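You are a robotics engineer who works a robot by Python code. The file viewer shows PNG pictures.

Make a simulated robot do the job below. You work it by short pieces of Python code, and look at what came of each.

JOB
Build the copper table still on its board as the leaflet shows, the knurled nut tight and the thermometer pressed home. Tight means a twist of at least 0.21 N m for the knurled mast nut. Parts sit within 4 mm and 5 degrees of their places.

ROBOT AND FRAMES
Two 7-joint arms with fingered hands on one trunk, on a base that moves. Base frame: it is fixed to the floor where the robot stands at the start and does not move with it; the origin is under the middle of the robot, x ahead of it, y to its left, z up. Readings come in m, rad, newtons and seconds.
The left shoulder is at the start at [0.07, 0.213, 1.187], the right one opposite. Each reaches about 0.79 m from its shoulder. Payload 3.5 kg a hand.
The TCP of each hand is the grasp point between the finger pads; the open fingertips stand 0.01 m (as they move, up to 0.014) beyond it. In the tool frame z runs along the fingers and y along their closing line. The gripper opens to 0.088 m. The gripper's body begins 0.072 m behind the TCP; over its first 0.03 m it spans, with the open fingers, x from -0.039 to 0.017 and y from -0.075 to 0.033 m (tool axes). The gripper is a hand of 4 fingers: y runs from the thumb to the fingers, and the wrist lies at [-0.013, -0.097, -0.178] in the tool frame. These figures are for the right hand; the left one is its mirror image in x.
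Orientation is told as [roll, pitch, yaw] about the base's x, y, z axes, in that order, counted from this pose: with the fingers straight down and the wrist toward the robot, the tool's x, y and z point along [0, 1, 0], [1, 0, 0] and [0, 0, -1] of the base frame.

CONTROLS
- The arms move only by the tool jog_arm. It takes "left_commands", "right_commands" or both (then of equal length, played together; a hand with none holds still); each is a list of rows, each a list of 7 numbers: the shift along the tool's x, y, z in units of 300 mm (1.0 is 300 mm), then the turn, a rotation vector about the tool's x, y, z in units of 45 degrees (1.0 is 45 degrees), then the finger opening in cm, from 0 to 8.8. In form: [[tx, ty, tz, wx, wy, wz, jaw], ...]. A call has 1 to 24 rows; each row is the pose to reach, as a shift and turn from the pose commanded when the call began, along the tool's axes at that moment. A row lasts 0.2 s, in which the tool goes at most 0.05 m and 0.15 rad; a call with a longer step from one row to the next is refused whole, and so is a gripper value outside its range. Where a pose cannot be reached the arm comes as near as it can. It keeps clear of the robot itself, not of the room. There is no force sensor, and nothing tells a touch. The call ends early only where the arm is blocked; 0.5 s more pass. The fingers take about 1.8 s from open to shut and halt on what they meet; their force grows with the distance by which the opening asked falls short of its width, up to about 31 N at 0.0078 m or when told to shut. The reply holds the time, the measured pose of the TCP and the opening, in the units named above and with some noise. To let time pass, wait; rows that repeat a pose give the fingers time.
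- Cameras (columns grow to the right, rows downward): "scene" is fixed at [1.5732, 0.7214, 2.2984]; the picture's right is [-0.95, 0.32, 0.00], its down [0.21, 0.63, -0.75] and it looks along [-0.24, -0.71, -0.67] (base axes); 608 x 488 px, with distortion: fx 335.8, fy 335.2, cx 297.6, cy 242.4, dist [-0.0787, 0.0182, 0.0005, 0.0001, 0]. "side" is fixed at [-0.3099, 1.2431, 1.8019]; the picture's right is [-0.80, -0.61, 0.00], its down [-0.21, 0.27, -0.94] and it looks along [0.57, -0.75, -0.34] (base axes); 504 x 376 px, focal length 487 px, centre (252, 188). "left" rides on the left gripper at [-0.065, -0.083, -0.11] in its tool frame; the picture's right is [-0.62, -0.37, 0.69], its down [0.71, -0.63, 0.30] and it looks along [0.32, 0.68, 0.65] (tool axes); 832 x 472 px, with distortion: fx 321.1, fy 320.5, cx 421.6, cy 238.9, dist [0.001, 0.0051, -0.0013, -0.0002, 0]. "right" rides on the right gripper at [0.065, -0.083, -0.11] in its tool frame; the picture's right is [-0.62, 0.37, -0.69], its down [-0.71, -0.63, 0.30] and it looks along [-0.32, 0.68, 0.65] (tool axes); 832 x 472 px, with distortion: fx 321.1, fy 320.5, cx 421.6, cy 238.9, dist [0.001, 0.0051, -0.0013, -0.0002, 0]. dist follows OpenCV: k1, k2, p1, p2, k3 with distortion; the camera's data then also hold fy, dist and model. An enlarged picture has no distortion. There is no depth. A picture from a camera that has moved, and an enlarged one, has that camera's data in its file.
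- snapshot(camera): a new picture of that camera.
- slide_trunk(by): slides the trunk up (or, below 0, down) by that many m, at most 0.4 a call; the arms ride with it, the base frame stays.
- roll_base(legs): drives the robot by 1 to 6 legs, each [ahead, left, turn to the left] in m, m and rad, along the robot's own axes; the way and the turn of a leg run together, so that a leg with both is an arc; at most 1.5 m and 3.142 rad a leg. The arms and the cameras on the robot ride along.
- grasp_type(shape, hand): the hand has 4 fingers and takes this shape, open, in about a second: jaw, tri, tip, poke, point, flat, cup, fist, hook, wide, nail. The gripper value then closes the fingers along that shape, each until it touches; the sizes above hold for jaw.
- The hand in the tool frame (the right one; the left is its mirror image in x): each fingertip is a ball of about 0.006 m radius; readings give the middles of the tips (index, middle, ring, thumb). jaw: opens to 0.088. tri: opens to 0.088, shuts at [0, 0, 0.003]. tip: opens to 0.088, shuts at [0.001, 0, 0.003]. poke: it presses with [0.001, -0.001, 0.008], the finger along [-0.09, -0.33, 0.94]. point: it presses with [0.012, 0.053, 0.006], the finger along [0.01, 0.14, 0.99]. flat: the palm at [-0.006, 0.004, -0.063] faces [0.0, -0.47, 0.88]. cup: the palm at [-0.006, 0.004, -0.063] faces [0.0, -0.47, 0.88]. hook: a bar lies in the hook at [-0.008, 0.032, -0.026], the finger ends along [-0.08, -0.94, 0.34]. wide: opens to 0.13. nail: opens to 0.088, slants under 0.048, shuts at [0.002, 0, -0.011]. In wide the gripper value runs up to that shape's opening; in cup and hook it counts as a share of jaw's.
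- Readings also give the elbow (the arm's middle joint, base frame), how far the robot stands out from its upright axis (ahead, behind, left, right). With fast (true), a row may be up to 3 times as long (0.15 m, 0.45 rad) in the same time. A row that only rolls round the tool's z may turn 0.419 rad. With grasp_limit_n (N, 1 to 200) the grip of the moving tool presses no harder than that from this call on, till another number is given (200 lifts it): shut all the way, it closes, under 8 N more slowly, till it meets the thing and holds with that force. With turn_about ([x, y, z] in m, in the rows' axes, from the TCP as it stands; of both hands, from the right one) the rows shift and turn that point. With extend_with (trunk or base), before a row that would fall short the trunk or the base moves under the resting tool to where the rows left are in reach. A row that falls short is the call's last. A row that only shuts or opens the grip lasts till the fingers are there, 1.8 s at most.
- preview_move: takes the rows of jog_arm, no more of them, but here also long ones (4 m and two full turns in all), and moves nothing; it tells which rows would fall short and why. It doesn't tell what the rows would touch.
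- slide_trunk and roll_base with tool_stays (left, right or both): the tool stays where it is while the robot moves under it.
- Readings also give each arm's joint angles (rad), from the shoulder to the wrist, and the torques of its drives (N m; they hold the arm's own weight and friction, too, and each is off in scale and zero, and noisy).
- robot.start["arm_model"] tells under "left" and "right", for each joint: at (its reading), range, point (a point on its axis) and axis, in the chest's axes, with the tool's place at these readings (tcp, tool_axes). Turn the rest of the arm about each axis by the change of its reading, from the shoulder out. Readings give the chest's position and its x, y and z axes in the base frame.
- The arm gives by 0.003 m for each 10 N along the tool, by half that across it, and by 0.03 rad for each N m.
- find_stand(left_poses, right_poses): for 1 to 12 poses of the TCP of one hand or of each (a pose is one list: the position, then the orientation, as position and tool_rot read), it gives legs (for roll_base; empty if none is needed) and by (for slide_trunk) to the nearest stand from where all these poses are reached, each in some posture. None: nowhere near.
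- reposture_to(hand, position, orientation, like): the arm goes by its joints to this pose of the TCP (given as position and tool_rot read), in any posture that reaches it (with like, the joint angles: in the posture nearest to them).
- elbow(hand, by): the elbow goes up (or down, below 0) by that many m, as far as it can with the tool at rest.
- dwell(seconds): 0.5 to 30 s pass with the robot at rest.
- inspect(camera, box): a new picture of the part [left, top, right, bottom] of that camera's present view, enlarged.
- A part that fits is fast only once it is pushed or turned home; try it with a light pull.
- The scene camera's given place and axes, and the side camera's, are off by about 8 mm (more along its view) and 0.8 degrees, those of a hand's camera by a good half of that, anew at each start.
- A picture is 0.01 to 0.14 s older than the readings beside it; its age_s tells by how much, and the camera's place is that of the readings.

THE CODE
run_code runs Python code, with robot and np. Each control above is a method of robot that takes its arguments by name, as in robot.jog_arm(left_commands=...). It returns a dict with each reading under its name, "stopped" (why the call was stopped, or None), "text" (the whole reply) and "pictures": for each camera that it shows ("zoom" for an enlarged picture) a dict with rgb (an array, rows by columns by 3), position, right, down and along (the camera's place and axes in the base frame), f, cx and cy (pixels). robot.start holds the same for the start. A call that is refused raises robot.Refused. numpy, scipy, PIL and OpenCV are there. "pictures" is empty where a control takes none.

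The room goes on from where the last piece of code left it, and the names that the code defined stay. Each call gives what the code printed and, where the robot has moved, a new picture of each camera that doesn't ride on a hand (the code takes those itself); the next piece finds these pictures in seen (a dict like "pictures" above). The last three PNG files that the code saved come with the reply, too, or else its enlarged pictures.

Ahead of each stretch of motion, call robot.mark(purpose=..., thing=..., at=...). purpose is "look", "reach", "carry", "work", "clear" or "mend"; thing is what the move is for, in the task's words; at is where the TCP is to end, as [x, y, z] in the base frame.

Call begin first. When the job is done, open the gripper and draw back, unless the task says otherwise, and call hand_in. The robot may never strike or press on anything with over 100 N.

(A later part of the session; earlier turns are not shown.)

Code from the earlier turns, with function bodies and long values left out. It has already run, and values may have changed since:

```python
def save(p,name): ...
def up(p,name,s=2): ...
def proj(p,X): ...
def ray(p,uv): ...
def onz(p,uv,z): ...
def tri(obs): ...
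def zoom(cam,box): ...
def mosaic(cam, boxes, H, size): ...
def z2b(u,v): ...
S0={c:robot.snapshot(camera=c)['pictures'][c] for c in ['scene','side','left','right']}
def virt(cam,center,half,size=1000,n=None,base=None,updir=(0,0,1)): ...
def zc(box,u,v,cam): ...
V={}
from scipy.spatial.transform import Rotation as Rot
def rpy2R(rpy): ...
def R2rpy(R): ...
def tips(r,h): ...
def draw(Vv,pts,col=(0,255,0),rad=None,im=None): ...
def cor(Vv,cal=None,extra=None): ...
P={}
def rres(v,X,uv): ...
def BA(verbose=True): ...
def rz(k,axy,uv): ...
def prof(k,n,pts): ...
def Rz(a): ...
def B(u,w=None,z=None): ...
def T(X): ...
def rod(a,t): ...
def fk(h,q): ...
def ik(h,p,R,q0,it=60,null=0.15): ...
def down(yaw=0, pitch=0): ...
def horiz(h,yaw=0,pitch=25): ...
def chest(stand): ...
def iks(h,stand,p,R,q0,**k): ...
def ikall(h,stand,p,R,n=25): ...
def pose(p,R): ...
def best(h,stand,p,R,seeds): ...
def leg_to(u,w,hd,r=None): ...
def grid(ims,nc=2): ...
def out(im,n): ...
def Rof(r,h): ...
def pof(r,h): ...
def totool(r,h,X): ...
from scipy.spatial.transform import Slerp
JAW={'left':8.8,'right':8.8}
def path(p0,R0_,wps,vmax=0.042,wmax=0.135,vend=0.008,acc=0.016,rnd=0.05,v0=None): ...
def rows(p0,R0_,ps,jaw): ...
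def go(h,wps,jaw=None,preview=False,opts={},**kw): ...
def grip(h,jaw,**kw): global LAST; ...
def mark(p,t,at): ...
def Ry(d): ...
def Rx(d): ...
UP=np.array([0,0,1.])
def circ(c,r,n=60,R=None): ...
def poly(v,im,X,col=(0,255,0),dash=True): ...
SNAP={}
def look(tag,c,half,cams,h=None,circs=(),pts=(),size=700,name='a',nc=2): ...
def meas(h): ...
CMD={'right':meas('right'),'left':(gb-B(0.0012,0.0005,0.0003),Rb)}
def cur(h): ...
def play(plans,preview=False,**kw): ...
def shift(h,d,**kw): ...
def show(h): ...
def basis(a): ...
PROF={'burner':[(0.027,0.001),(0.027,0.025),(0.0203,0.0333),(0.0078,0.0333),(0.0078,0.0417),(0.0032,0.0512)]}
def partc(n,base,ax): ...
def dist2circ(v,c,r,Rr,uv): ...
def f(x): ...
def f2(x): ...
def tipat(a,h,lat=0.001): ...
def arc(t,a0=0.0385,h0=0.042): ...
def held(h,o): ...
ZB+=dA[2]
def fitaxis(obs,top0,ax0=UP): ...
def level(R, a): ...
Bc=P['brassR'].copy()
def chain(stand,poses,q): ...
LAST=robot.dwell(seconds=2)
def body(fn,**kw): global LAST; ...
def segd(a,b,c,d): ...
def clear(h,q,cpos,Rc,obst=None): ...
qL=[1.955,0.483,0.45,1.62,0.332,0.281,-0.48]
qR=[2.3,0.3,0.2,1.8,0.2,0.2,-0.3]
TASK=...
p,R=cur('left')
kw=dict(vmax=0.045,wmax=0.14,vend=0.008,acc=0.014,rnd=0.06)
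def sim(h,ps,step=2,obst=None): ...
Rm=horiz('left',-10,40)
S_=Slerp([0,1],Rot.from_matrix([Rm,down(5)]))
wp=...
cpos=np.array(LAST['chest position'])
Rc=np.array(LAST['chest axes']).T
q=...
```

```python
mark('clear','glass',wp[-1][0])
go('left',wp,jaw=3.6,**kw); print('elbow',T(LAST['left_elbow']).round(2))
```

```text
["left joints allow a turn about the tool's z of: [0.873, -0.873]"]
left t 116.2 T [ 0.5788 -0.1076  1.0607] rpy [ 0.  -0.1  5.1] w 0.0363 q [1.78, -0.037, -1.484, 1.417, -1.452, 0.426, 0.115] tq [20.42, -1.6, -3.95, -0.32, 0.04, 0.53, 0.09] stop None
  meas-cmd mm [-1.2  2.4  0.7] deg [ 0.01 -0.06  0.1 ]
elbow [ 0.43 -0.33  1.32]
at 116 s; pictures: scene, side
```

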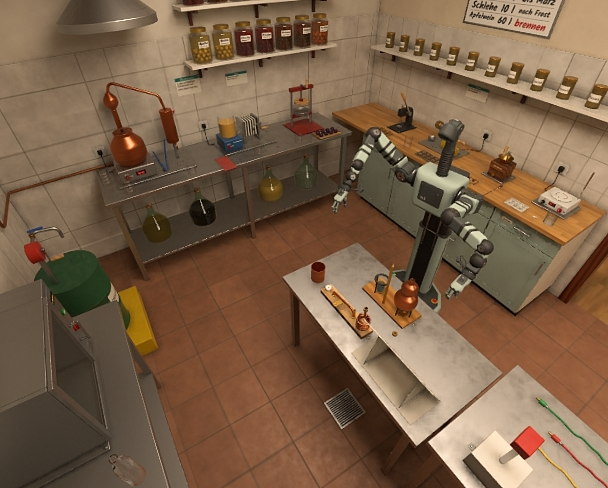

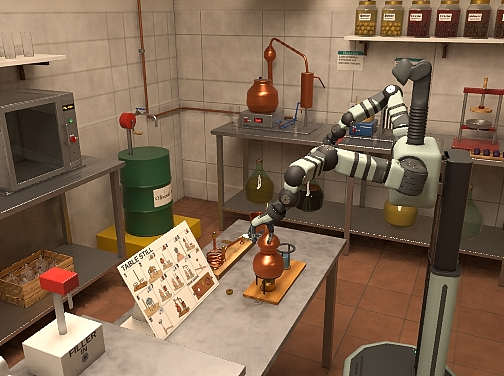

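```python
lt=tri([(cor(V['rack','scene']),(1062,838)),(cor(dict(S0['side'],cam='side',base=S0['side'])),z2b(297,16))]); print('leaflet top corner',T(lt[0]).round(3),lt[1])
mark('reach','can',P['can']-0.007*UP)
body(robot.roll_base,legs=[leg_to(0.22,-0.44,3)])
LAST=robot.grasp_type(shape='wide',hand='right'); JAW['right']=13; print(LAST['right_fingertips'],LAST['right_gripper_width'])
ct=P['can']
PROF['can']=[(0.0415,0.004),(0.0415,0.100),(0.0436,0.1045),(0.0396,0.1045)]
Rc_=down(0); gc=ct-0.010*UP-Rc_@np.array([-0.004,0,0.002])
wp=[(gc+0.11*UP,Rc_),(gc+0.03*UP,Rc_)]
go('right',wp,jaw=10.4,preview=True)
ko=P['coil']; Rco=down(-10); gco=ko-0.010*UP+0.0035*UP
go('left',[(gco+B(-0.03,0.05,0.15),Rco),(gco+0.03*UP,Rco)],jaw=3.6,preview=True)
```

```text
leaflet top corner [ 0.982 -0.255  1.004] [np.float64(0.0010611997833603918), np.float64(0.0010611997833605996)]
right t 118.4 T [ 0.7129 -0.7894  1.0907] rpy [-0.2 -0.1  2.8] w 0.0745 q [2.925, 0.833, -0.098, 2.086, 0.414, 0.019, -0.747] tq [8.74, -9.0, 4.76, -2.64, -0.58, 0.36, -0.07] stop None
left t 118.4 T [0.7518 0.0092 1.06  ] rpy [ 0.2  0.1 -2.1] w 0.0363 q [1.777, -0.038, -1.484, 1.419, -1.449, 0.428, 0.115] tq [21.82, -1.88, -3.78, -0.33, 0.04, 0.51, 0.12] stop None
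stand [ 0.223 -0.44   0.   ] 3.0 chest [0.3186, -0.3798, 1.255] [-0.819, 0.021]
[[0.0047, 0.0688, -0.0122], [-0.0087, 0.0697, -0.0107], [-0.0239, 0.0623, -0.0102], [-0.0005, -0.0701, -0.0119]] 0.1293
9 rows; every row is in reach
right fingertips at the last pose, as now bent (base frame): [[1.095, -0.526, 0.881], [1.099, -0.54, 0.879], [1.094, -0.555, 0.879], [0.96, -0.563, 0.881]]
12 rows; every row is in reach
left fingertips at the last pose, as now bent (base frame): [[0.966, -0.133, 0.955], [0.966, -0.118, 0.955], [0.935, -0.106, 1.004], [0.917, -0.127, 0.955]]
at 119 s; pictures: scene, side
```

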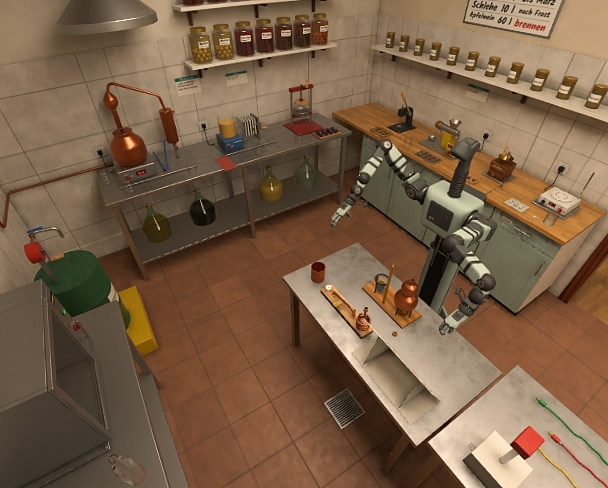

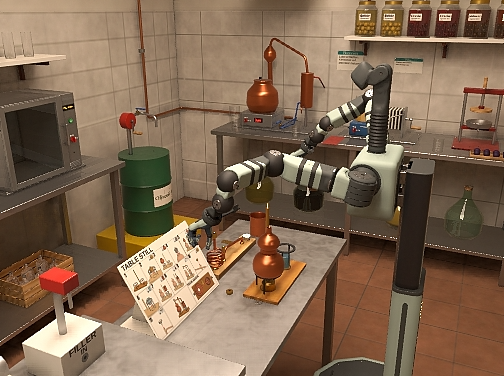

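```python
body(robot.slide_trunk,by=-0.055)
go('right',[(gc+0.10*UP,Rc_),(gc+0.024*UP,Rc_)],jaw=10.4,vmax=0.042,vend=0.005,acc=0.012,rnd=0.06)
print(LAST['right_fingertips'])
look('c1',ct,0.085,['scene','side','right'],'right',partc('can',ct-0.1045*UP,UP),size=800)
```

```text
right t 120.6 T [ 0.7098 -0.7901  1.0362] rpy [-0.2 -0.1  2.8] w 0.1292 q [2.922, 0.838, -0.098, 2.086, 0.415, 0.023, -0.75] tq [7.83, -9.43, 5.2, -3.25, -0.76, 0.43, -0.09] stop None
left t 120.6 T [0.7503 0.0074 1.0056] rpy [ 0.3  0.  -2.1] w 0.0363 q [1.773, -0.038, -1.482, 1.421, -1.447, 0.433, 0.115] tq [20.53, -0.29, -3.62, -0.73, 0.21, 0.49, 0.16] stop None
stand [ 0.223 -0.44   0.   ] 3.0 chest [0.3176, -0.3814, 1.2032] [-0.764, 0.076]
["right joints allow a turn about the tool's z of: [1.047, -0.873]"]
right t 123.6 T [ 0.8864 -0.7553  0.8633] rpy [-0.3 -0.1  0.1] w 0.1005 q [1.831, 0.51, 0.316, 1.18, 0.138, -0.031, -0.555] tq [16.45, -2.78, 3.22, -3.65, -0.45, 0.41, -0.04] stop None
  meas-cmd mm [0.1 4.6 1.8] deg [-0.29 -0.11  0.06]
[[0.0053, 0.0589, -0.002], [-0.0092, 0.0582, -0.0015], [-0.0229, 0.0578, -0.0046], [0.0002, -0.0583, -0.0027]]
at 124 s; pictures: scene, side, a.png
```

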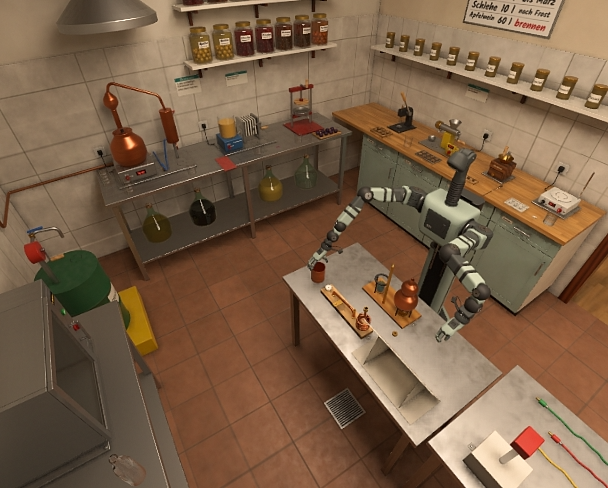

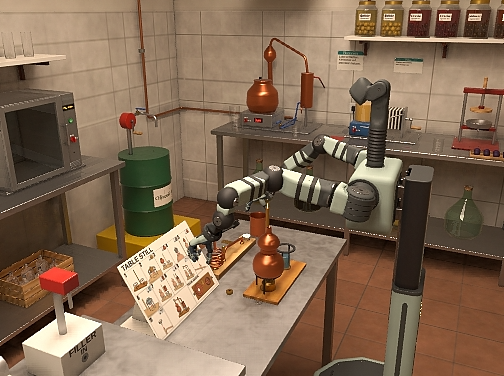

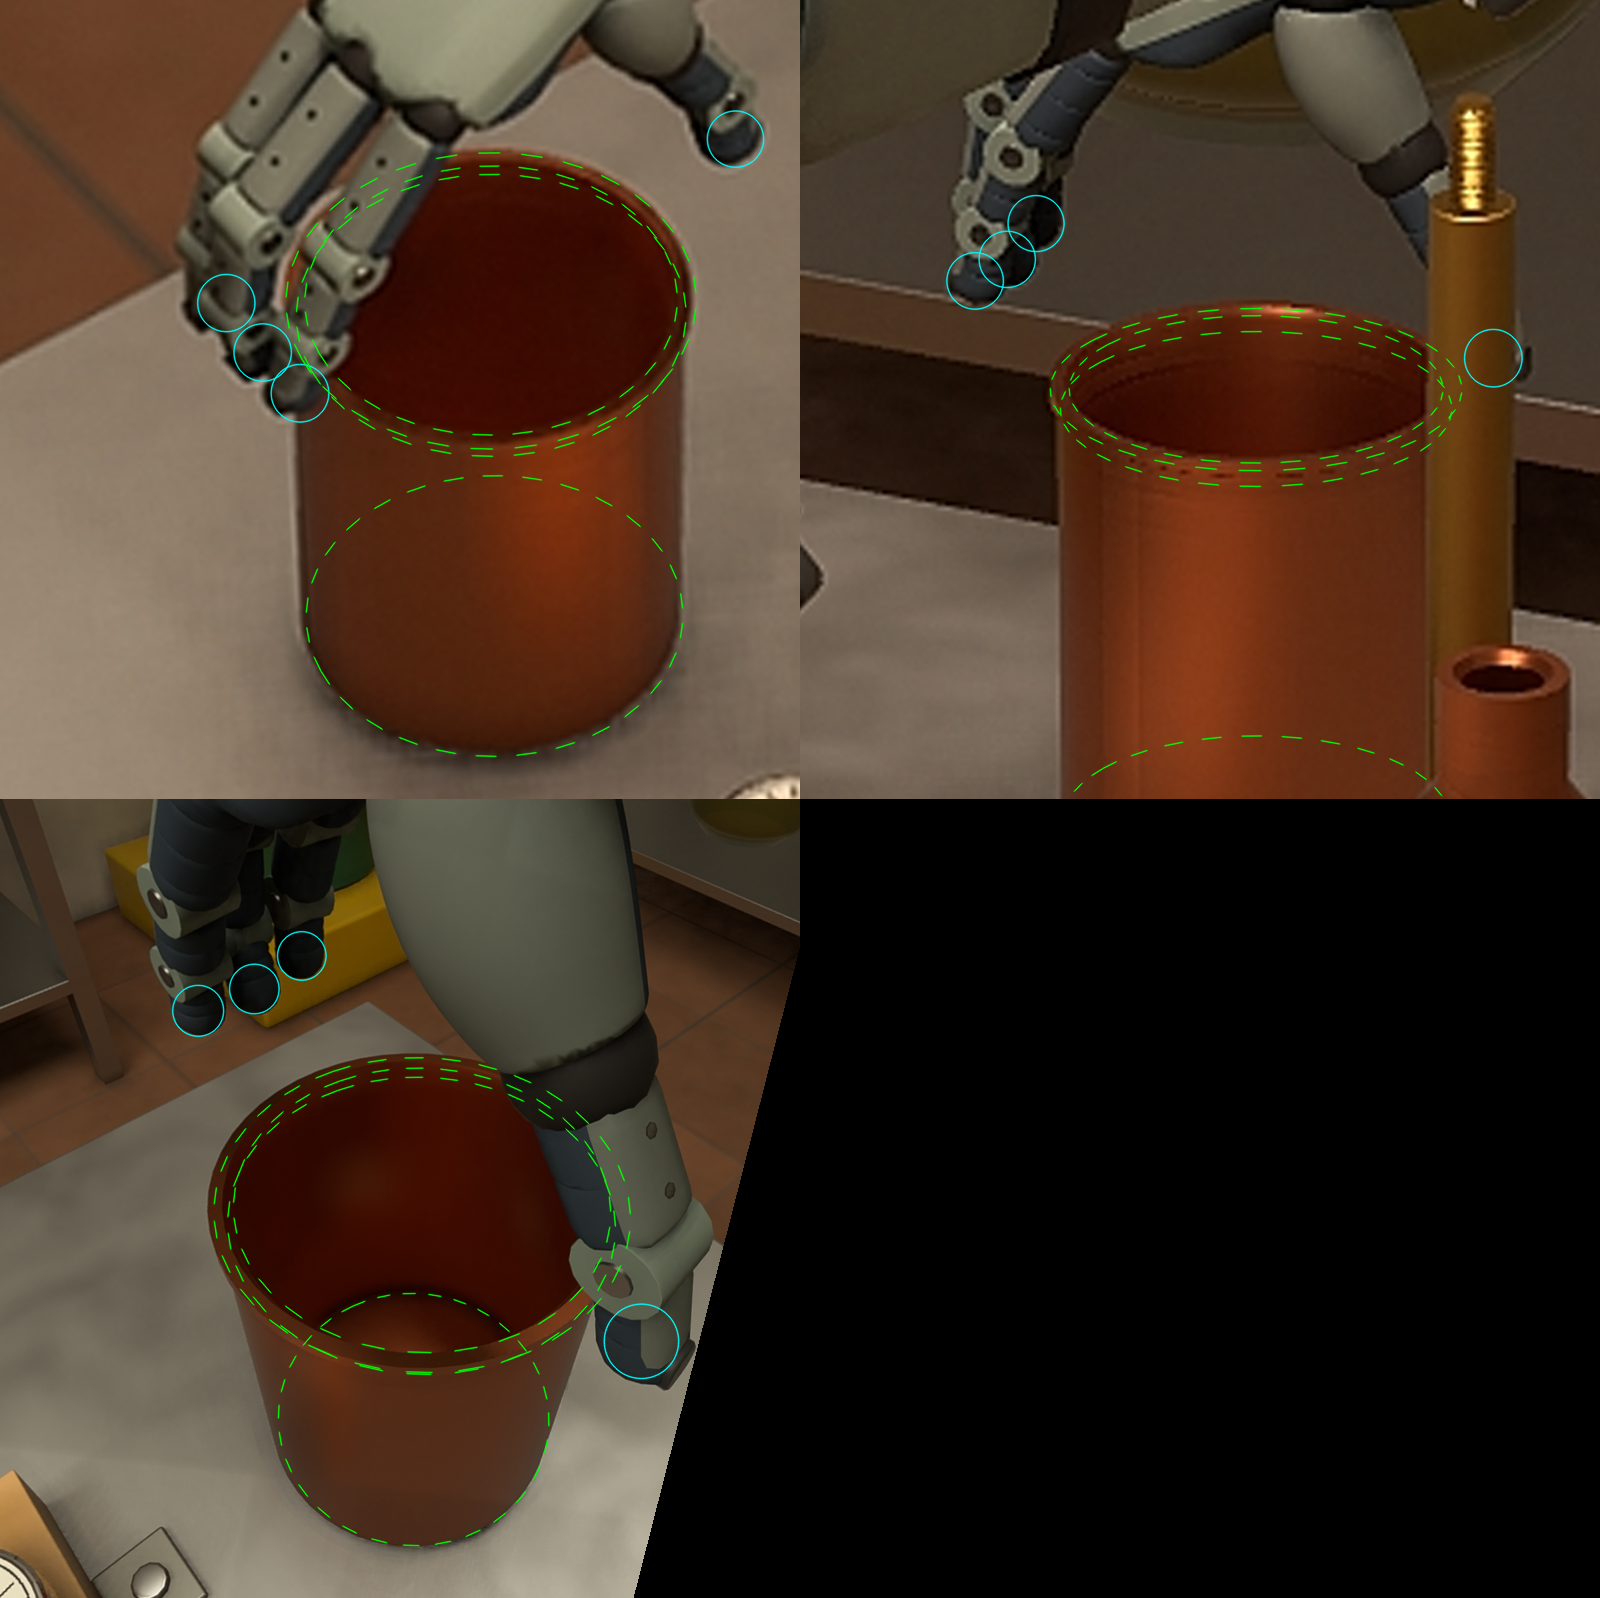

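```python
def anchor(h,k=0.8):
    p,R=meas(h); CMD[h]=(CMD[h][0]+k*(p-0.0007*UP-CMD[h][0]),Rot.from_rotvec(0.5*Rot.from_matrix(R@CMD[h][1].T).as_rotvec()).as_matrix()@CMD[h][1])
anchor('right')
ct=P['can']+B(0.0005,0,0.0008)
gc=ct-0.0095*UP-Rc_@np.array([-0.004,0,0.002])
go('right',[(gc+0.012*UP,Rc_),(gc,Rc_)],jaw=10.4,vmax=0.012,vend=0.003,acc=0.005,rnd=0.006)
grip('right',0,grasp_limit_n=16); SNAP['c2']=LAST
mark('carry','can',Bc+0.19*UP)
shift('right',0.010*UP,vmax=0.005,vend=0.002,acc=0.003)
print(LAST['right_fingertips'])
d=pof(LAST,'right')-pof(SNAP['c2'],'right')
look('c3',ct-0.035*UP,0.09,['scene','side','right'],'right',partc('can',ct+d-0.1045*UP,UP),size=800)
```

```text
["right joints allow a turn about the tool's z of: [1.047, -0.698]"]
right t 124.9 T [ 0.887  -0.7602  0.8383] rpy [ 0.2 -0.2  0.1] w 0.1005 q [1.752, 0.504, 0.323, 1.112, 0.096, -0.033, -0.553] tq [16.01, -1.97, 2.65, -3.5, -0.64, 0.39, -0.08] stop None
  meas-cmd mm [ 0.3 -0.3 -0.5] deg [ 0.17 -0.17  0.06]
right t 126.4 T [ 0.8875 -0.7596  0.8405] rpy [ 0.2 -0.2  0.1] w 0.0798 q [1.754, 0.504, 0.323, 1.112, 0.098, -0.035, -0.553] tq [15.6, -2.04, 2.31, -3.19, -0.38, 0.29, -0.05] stop None
[[4.5, 46.8, 3.0], [-9.1, 46.0, 2.5], [-23.1, 43.2, 0.1], [0.7, -50.1, 0.8]]
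["right joints allow a turn about the tool's z of: [1.047, -0.698]"]
right t 127.5 T [ 0.8879 -0.7605  0.8512] rpy [ 0.2 -0.2  0.1] w 0.0815 q [1.787, 0.51, 0.316, 1.138, 0.108, -0.037, -0.553] tq [18.02, -2.14, 2.98, -4.17, -0.66, 0.5, -0.05] stop None
  meas-cmd mm [ 1.1 -0.5  2.4] deg [ 0.17 -0.17  0.06]
[[0.0044, 0.0435, 0.0029], [-0.0104, 0.0448, 0.0032], [-0.0229, 0.0426, 0.0016], [0.0007, -0.0501, 0.0008]]
at 127 s; pictures: scene, side, a.png
```

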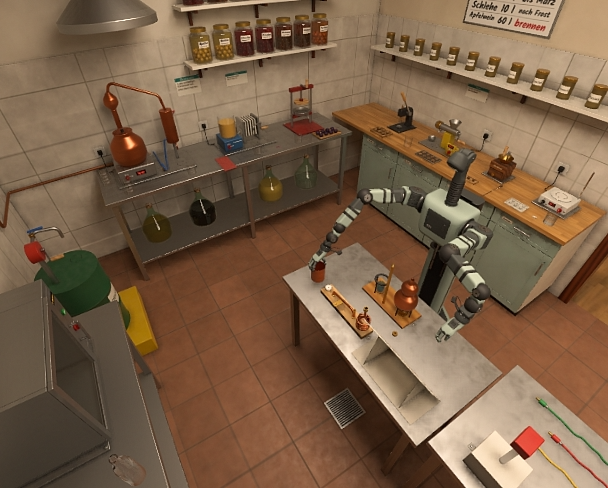

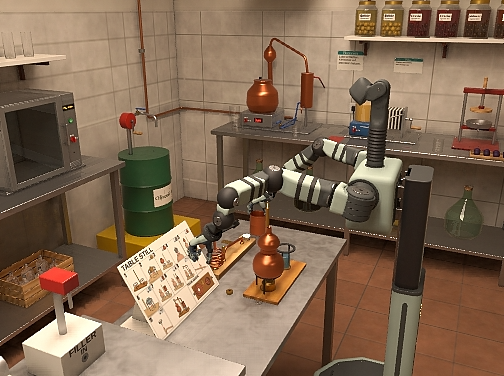

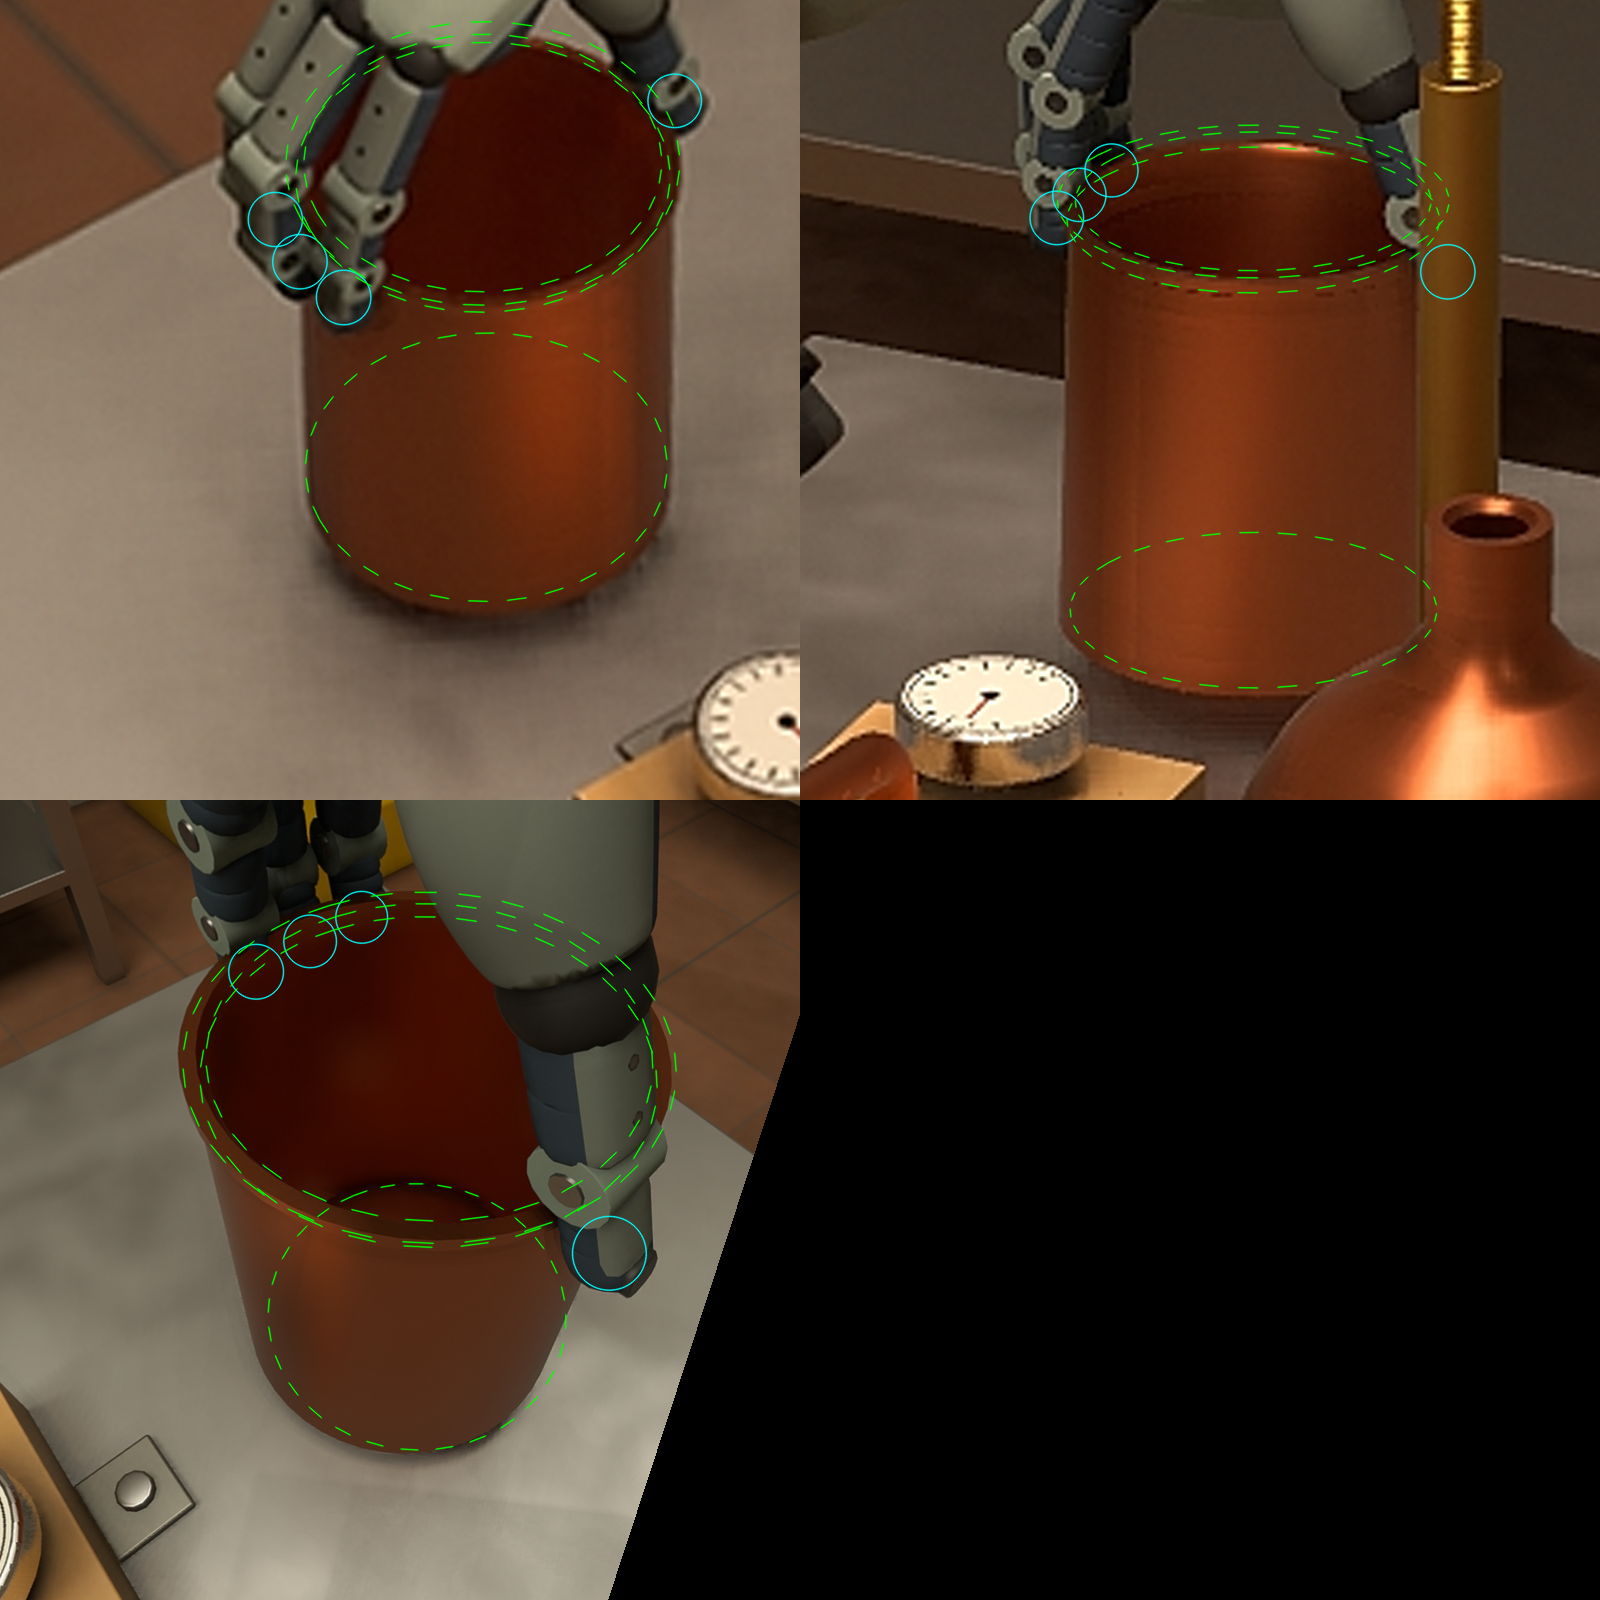

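```python
LAST=robot.dwell(seconds=2); show('right'); print(LAST['right_fingertips'])
look('c4',ct-0.035*UP,0.09,['scene','side','right'],'right',partc('can',ct+d-0.1045*UP,UP),size=800)
```

```text
right t 129.5 T [ 0.8878 -0.7606  0.8509] rpy [ 0.2 -0.2  0.1] w 0.0805 q [1.787, 0.51, 0.316, 1.138, 0.108, -0.037, -0.553] tq [18.0, -2.76, 3.17, -4.23, -0.82, 0.6, 0.0] stop None
[[0.0044, 0.0435, 0.0029], [-0.0104, 0.0448, 0.0032], [-0.0229, 0.0426, 0.0016], [0.0007, -0.0501, 0.0008]]
at 129 s; pictures: scene, side, a.png
```

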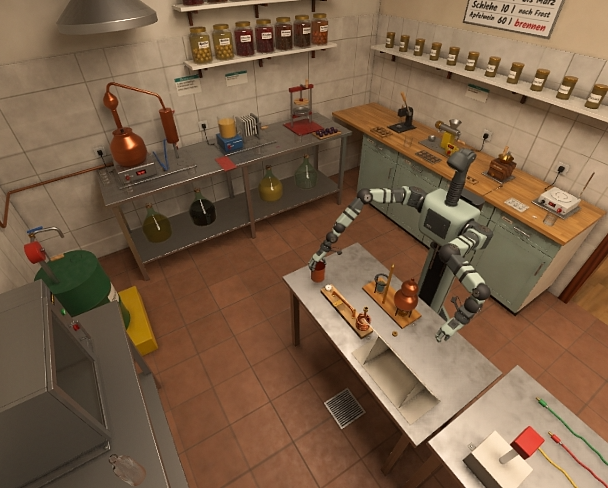

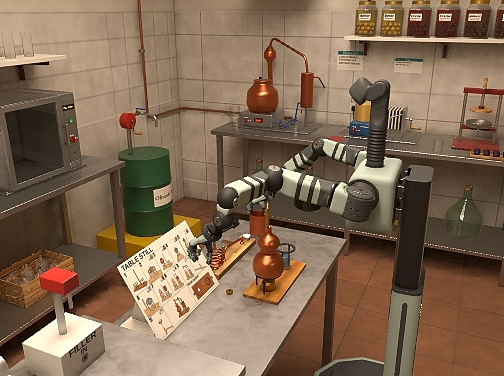

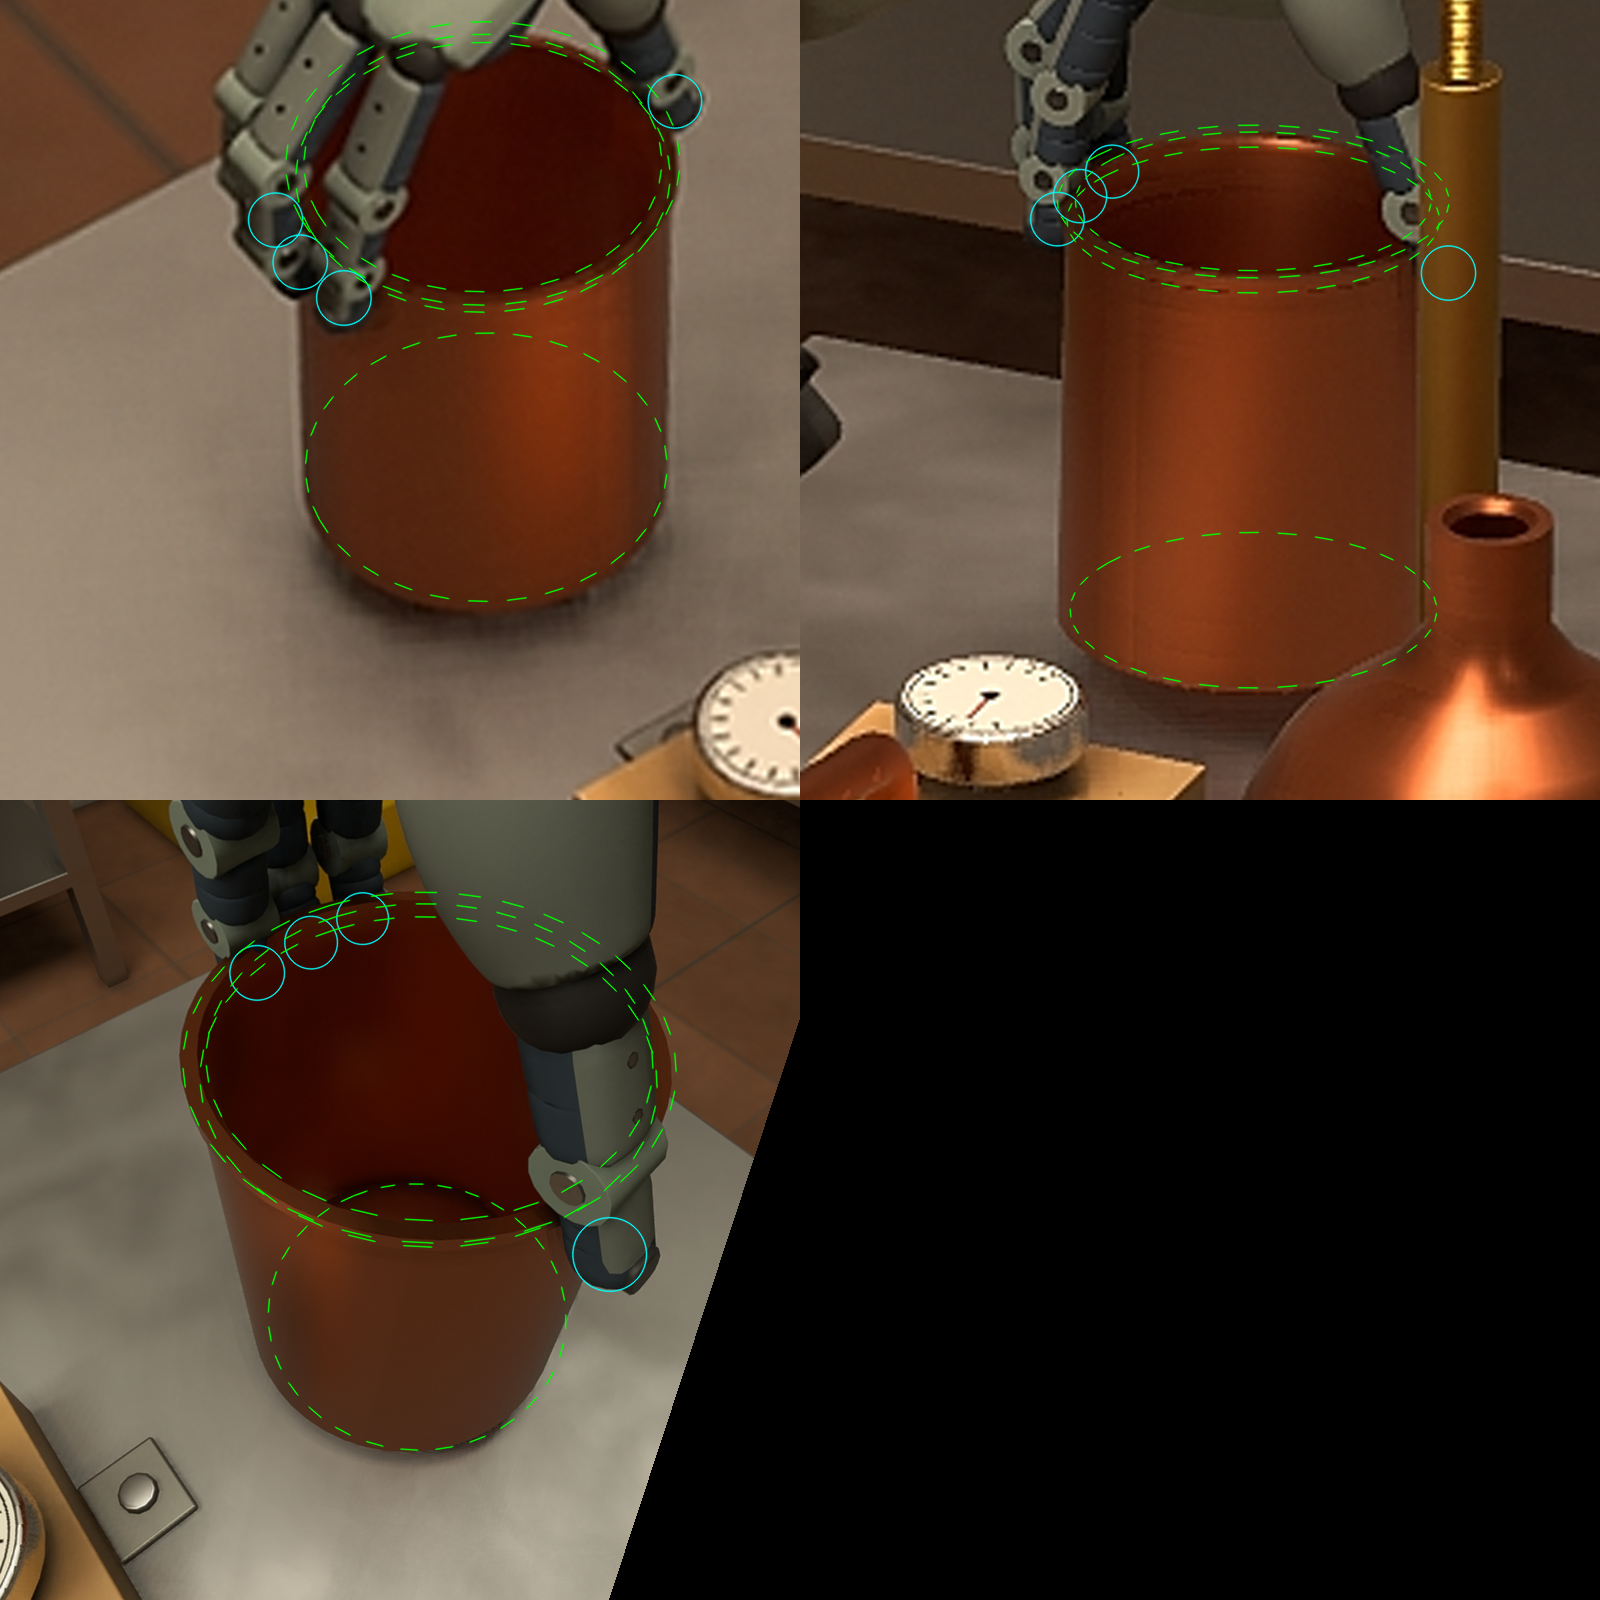

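```python
t,a=fitaxis([(('c4','scene'),0.015,484.5,None),(('c4','scene'),0.095,486,None),(('c4','side'),0.012,1063+188-800,None),(('c4','side'),0.098,1059+184-800,None),(('c4','side'),0,455,203),(('c4','right'),0,426,266),(('c4','right'),0.1,411,None)],ct+d)
bo=totool(LAST,'right',t-0.1045*a); ao=Rof(LAST,'right').T@a; print(bo,ao)
ZRB=ZB+0.0945
ringB=np.r_[Bc[:2],ZRB]
Rc2=down(10); Rc2=level(Rc2,Rc2@ao)
pc=ringB-Rc2@bo
p,R=cur('right')
wp=[(p+B(-0.01,0,0.135),R),(pc+0.04*UP+B(0,-0.01,0),Rc2),(pc+0.010*UP,Rc2,0.012)]
kw=dict(vmax=0.034,vend=0.003,acc=0.008,rnd=[0.07,0.02])
go('right',wp,preview=True,**kw)
mark('carry','can',pc)
go('right',wp,**kw); print(LAST['right_fingertips'])
bn=held('right',bo); an=Rof(LAST,'right')@ao; print(T(bn-ringB)*1000)
look('c5',ringB+0.045*UP,0.085,['scene','side','right'],None,partc('can',bn,an)+[(ringB,0.045)],size=800)
```

```text
top [ 0.886  -0.7633  0.8549] tilt(u,w) deg [-1.5  0.2] res [ 1.2 -0.4  0.5  0.4 -0.1  1.9 -0.1 -2.4 -0.4]
[-0.00330513  0.00067764  0.10042247] [ 0.00591283 -0.02334317 -0.99971003]
19 rows; every row is in reach
right fingertips at the last pose, as now bent (base frame): [[0.761, -0.308, 0.958], [0.769, -0.321, 0.957], [0.771, -0.334, 0.959], [0.678, -0.349, 0.962]]
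["right joints allow a turn about the tool's z of: [0.698, -3.316]"]
right t 133.9 T [ 0.6338 -0.4775  0.9619] rpy [ 0.3  1.1 10.1] w 0.081 q [2.396, -0.012, 0.714, 2.335, 0.684, 0.417, 0.391] tq [11.91, 2.45, 2.83, -2.53, 0.34, 0.67, -0.08] stop None
  meas-cmd mm [-0.8  1.4  0.6] deg [-0.02 -0.2   0.09]
[[0.0058, 0.0429, 0.004], [-0.0087, 0.0445, 0.0042], [-0.0232, 0.0425, 0.0001], [0.0007, -0.0501, 0.0008]]
[-0.42556943  1.32818187 10.62697926]
at 134 s; pictures: scene, side, a.png
```

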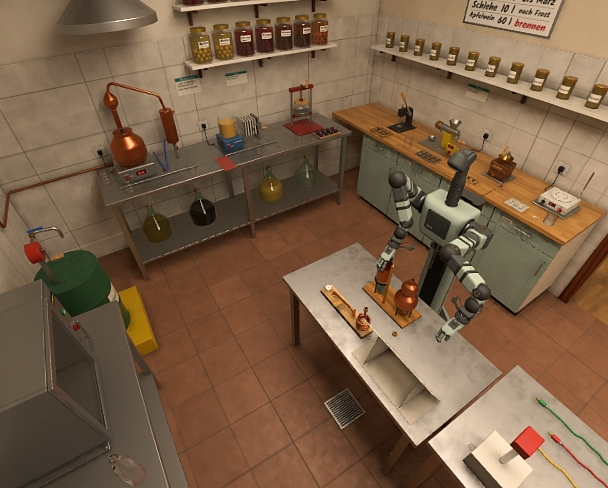

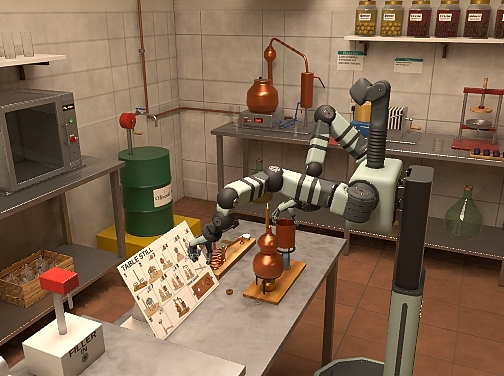

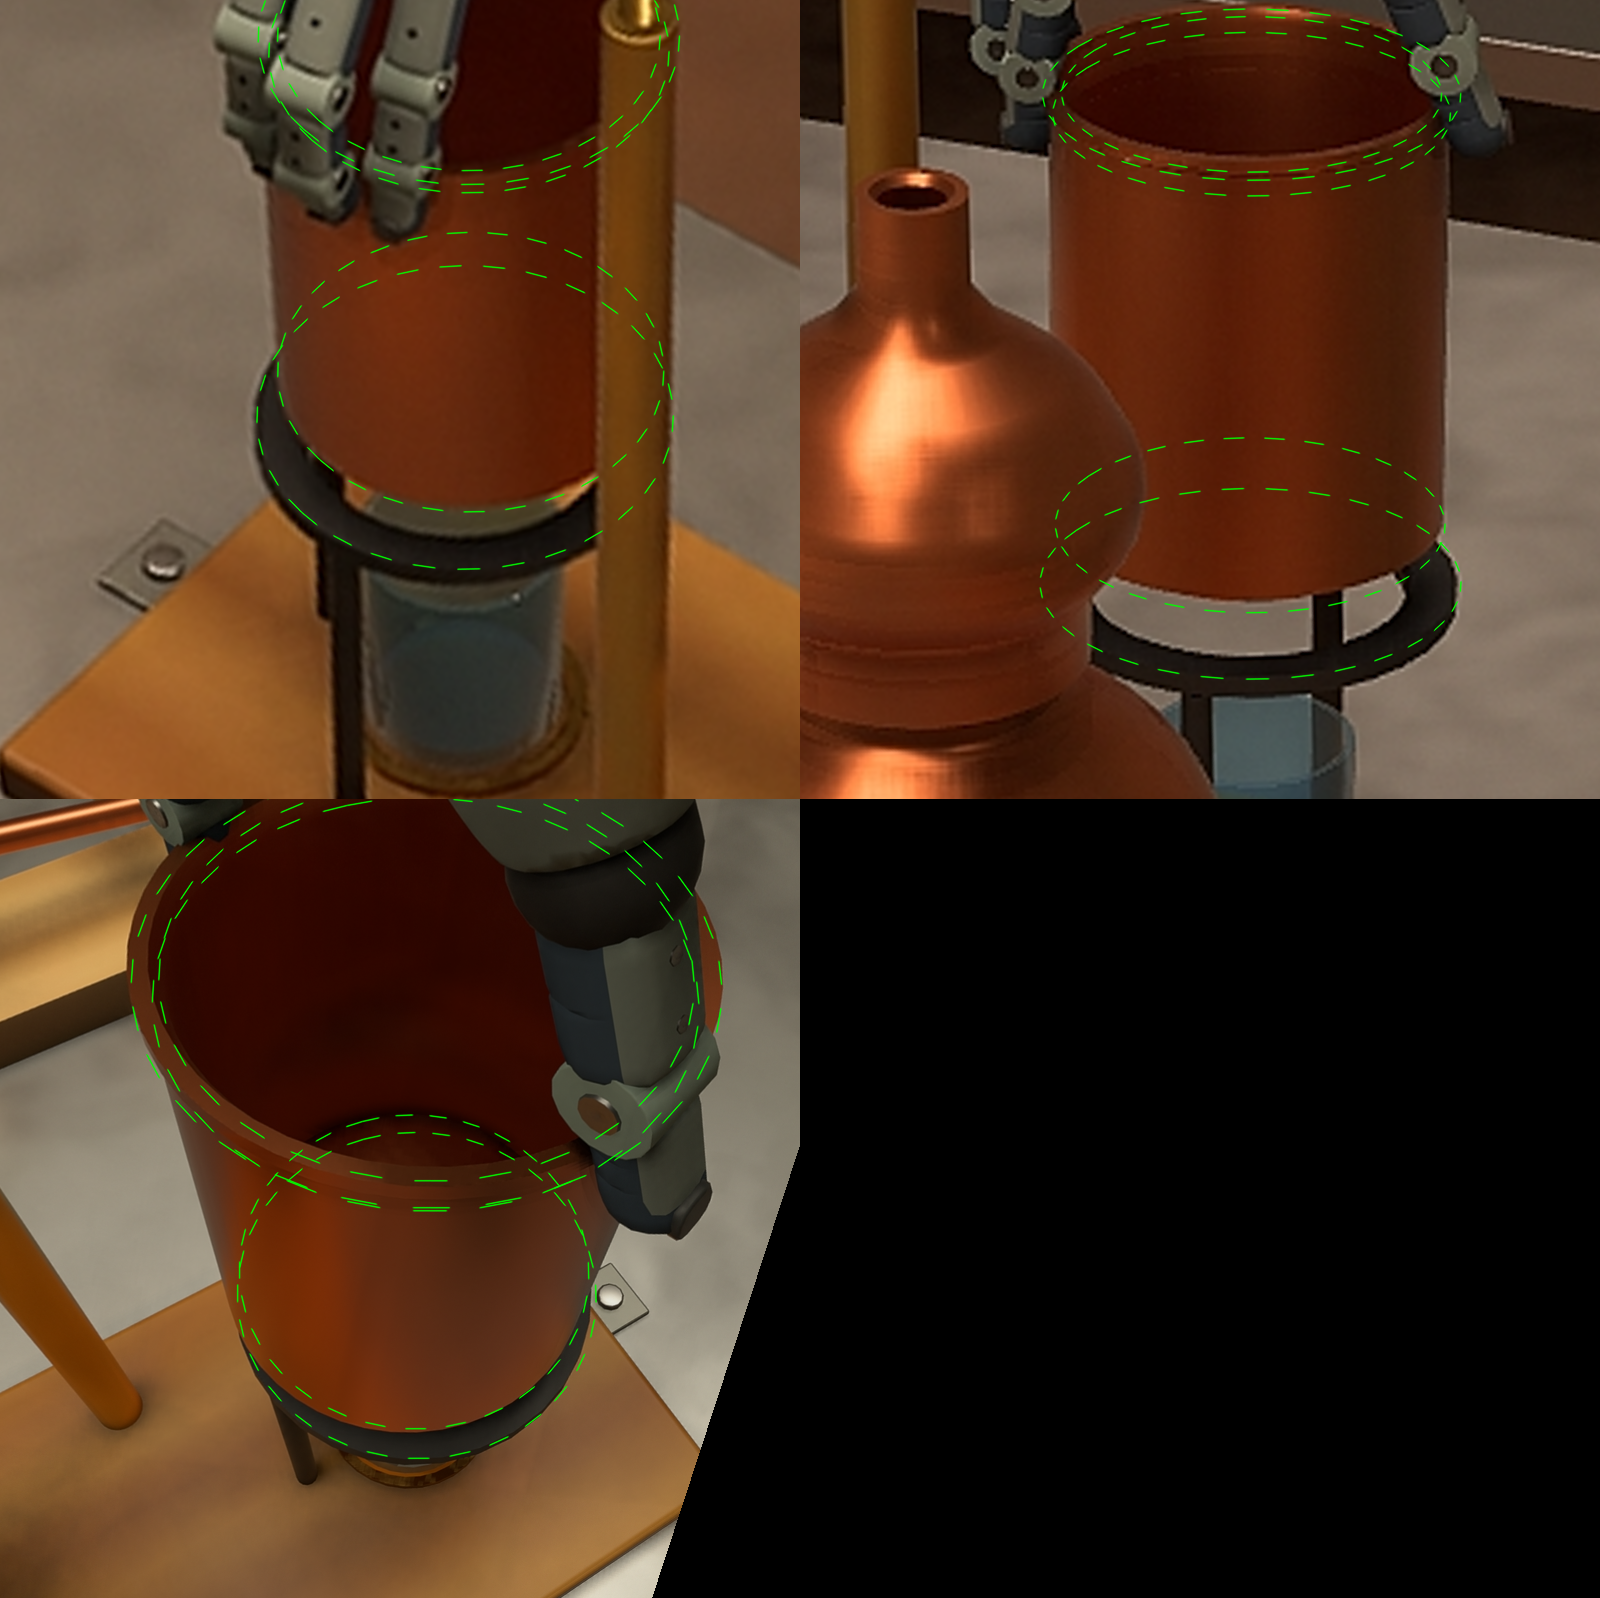

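```python
p,R=cur('right'); t6=LAST['right_joint torques'][5]
go('right',[(p+B(0.0003,-0.0013,-0.005),R),(p+B(0.0003,-0.0013,-0.0185),R)],vmax=0.004,vend=0.002,acc=0.003,rnd=0.003)
bn=held('right',bo); an=Rof(LAST,'right')@ao; print(T(bn-ringB)*1000)
look('c6',ringB+0.045*UP,0.085,['scene','side'],None,partc('can',ringB-0.004*UP,UP)+[(ringB,0.045)],size=800)
```

```text
["right joints allow a turn about the tool's z of: [0.698, -3.316]"]
right t 135.3 T [ 0.6353 -0.4781  0.9447] rpy [ 0.2  1.1 10.1] w 0.0803 q [2.337, -0.037, 0.684, 2.316, 0.679, 0.471, 0.393] tq [9.92, 1.32, 1.81, -1.04, 0.23, -0.04, -0.11] stop None
  meas-cmd mm [0.4 2.  1.9] deg [-0.13 -0.22  0.09]
[ 1.10575709  0.48863442 -6.56721507]
at 135 s; pictures: scene, side, a.png
```

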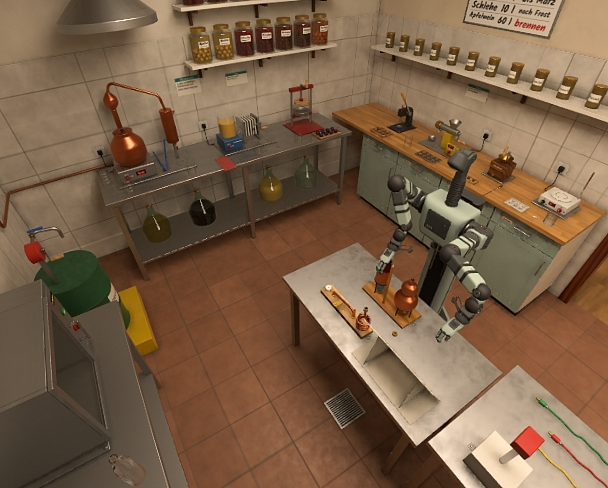

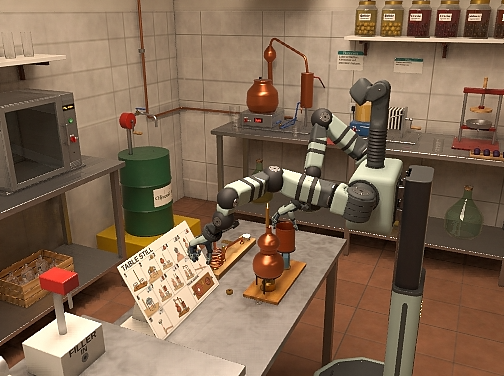

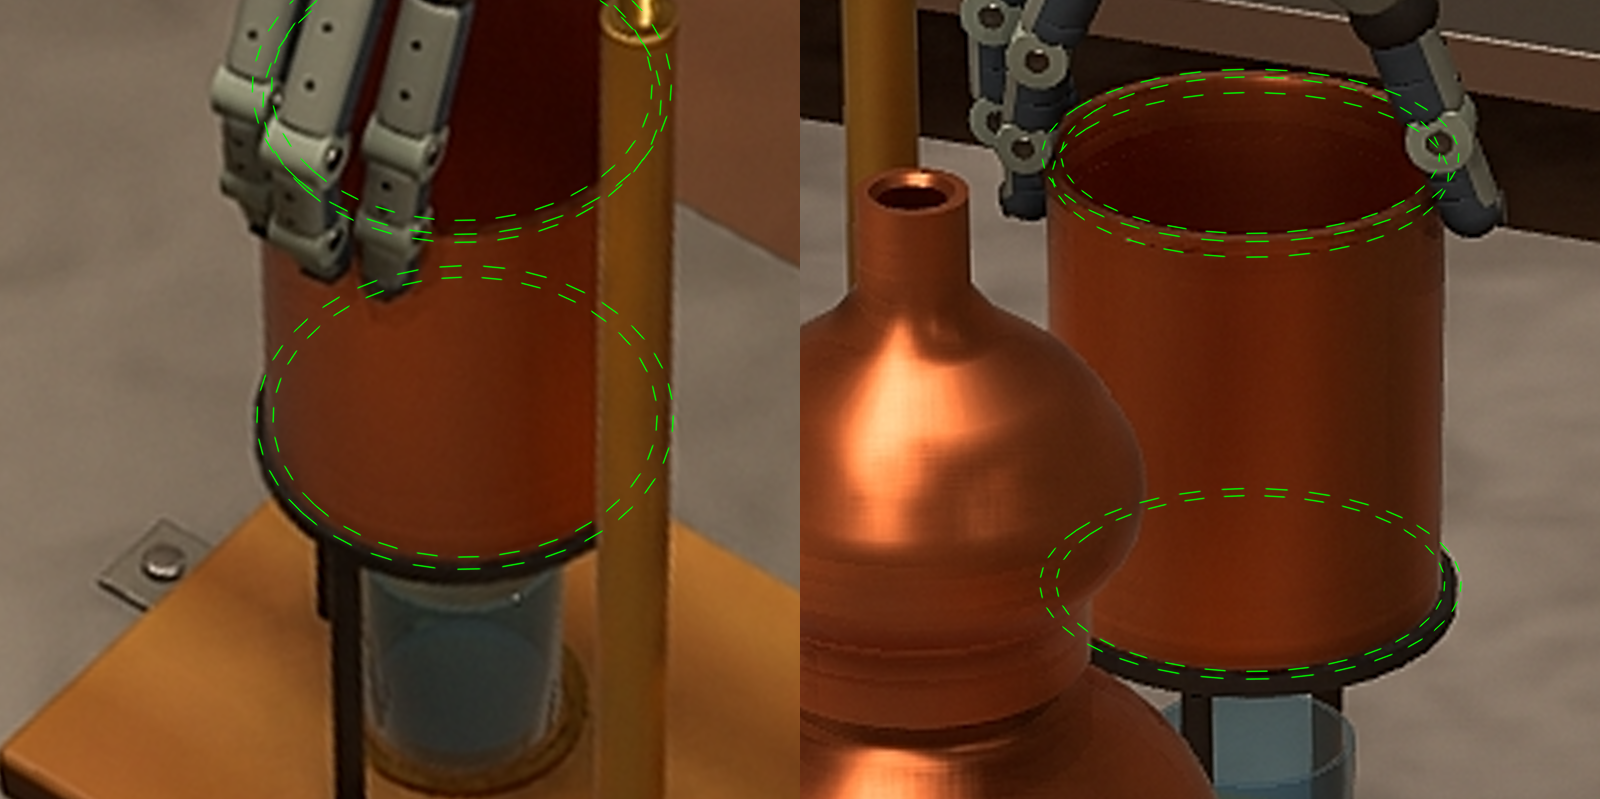

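```python
anchor('left')
ko=P['coil']; Rco=down(-10); gco=ko-0.010*UP+0.0035*UP
pco=np.r_[Bc[:2],1.021-0.0065]
wpl=[(B(0.80,-0.20,1.04),down(-6)),(gco+0.08*UP,Rco),(gco+0.022*UP,Rco,0.018)]
go('left',wpl+[(gco,Rco),(gco+0.22*UP,Rco),(pco+0.14*UP,Rco),(pco,Rco)],jaw=3.6,preview=True)
```

```text
29 rows; left hand would fall short: row 21, 22, 23, 24 (row 21: the arm would meet the other arm; short by 0.042 m and 0.0 rad; the last pose is in reach with the trunk moved by -0.25 m; with extend_with the robot looks for a place from which the rows are in reach)
left fingertips at the last pose, as now bent (base frame): [[0.748, -0.34, 1.012], [0.747, -0.325, 1.012], [0.716, -0.312, 1.061], [0.698, -0.334, 1.012]]
at 135 s; pictures: scene, side
```

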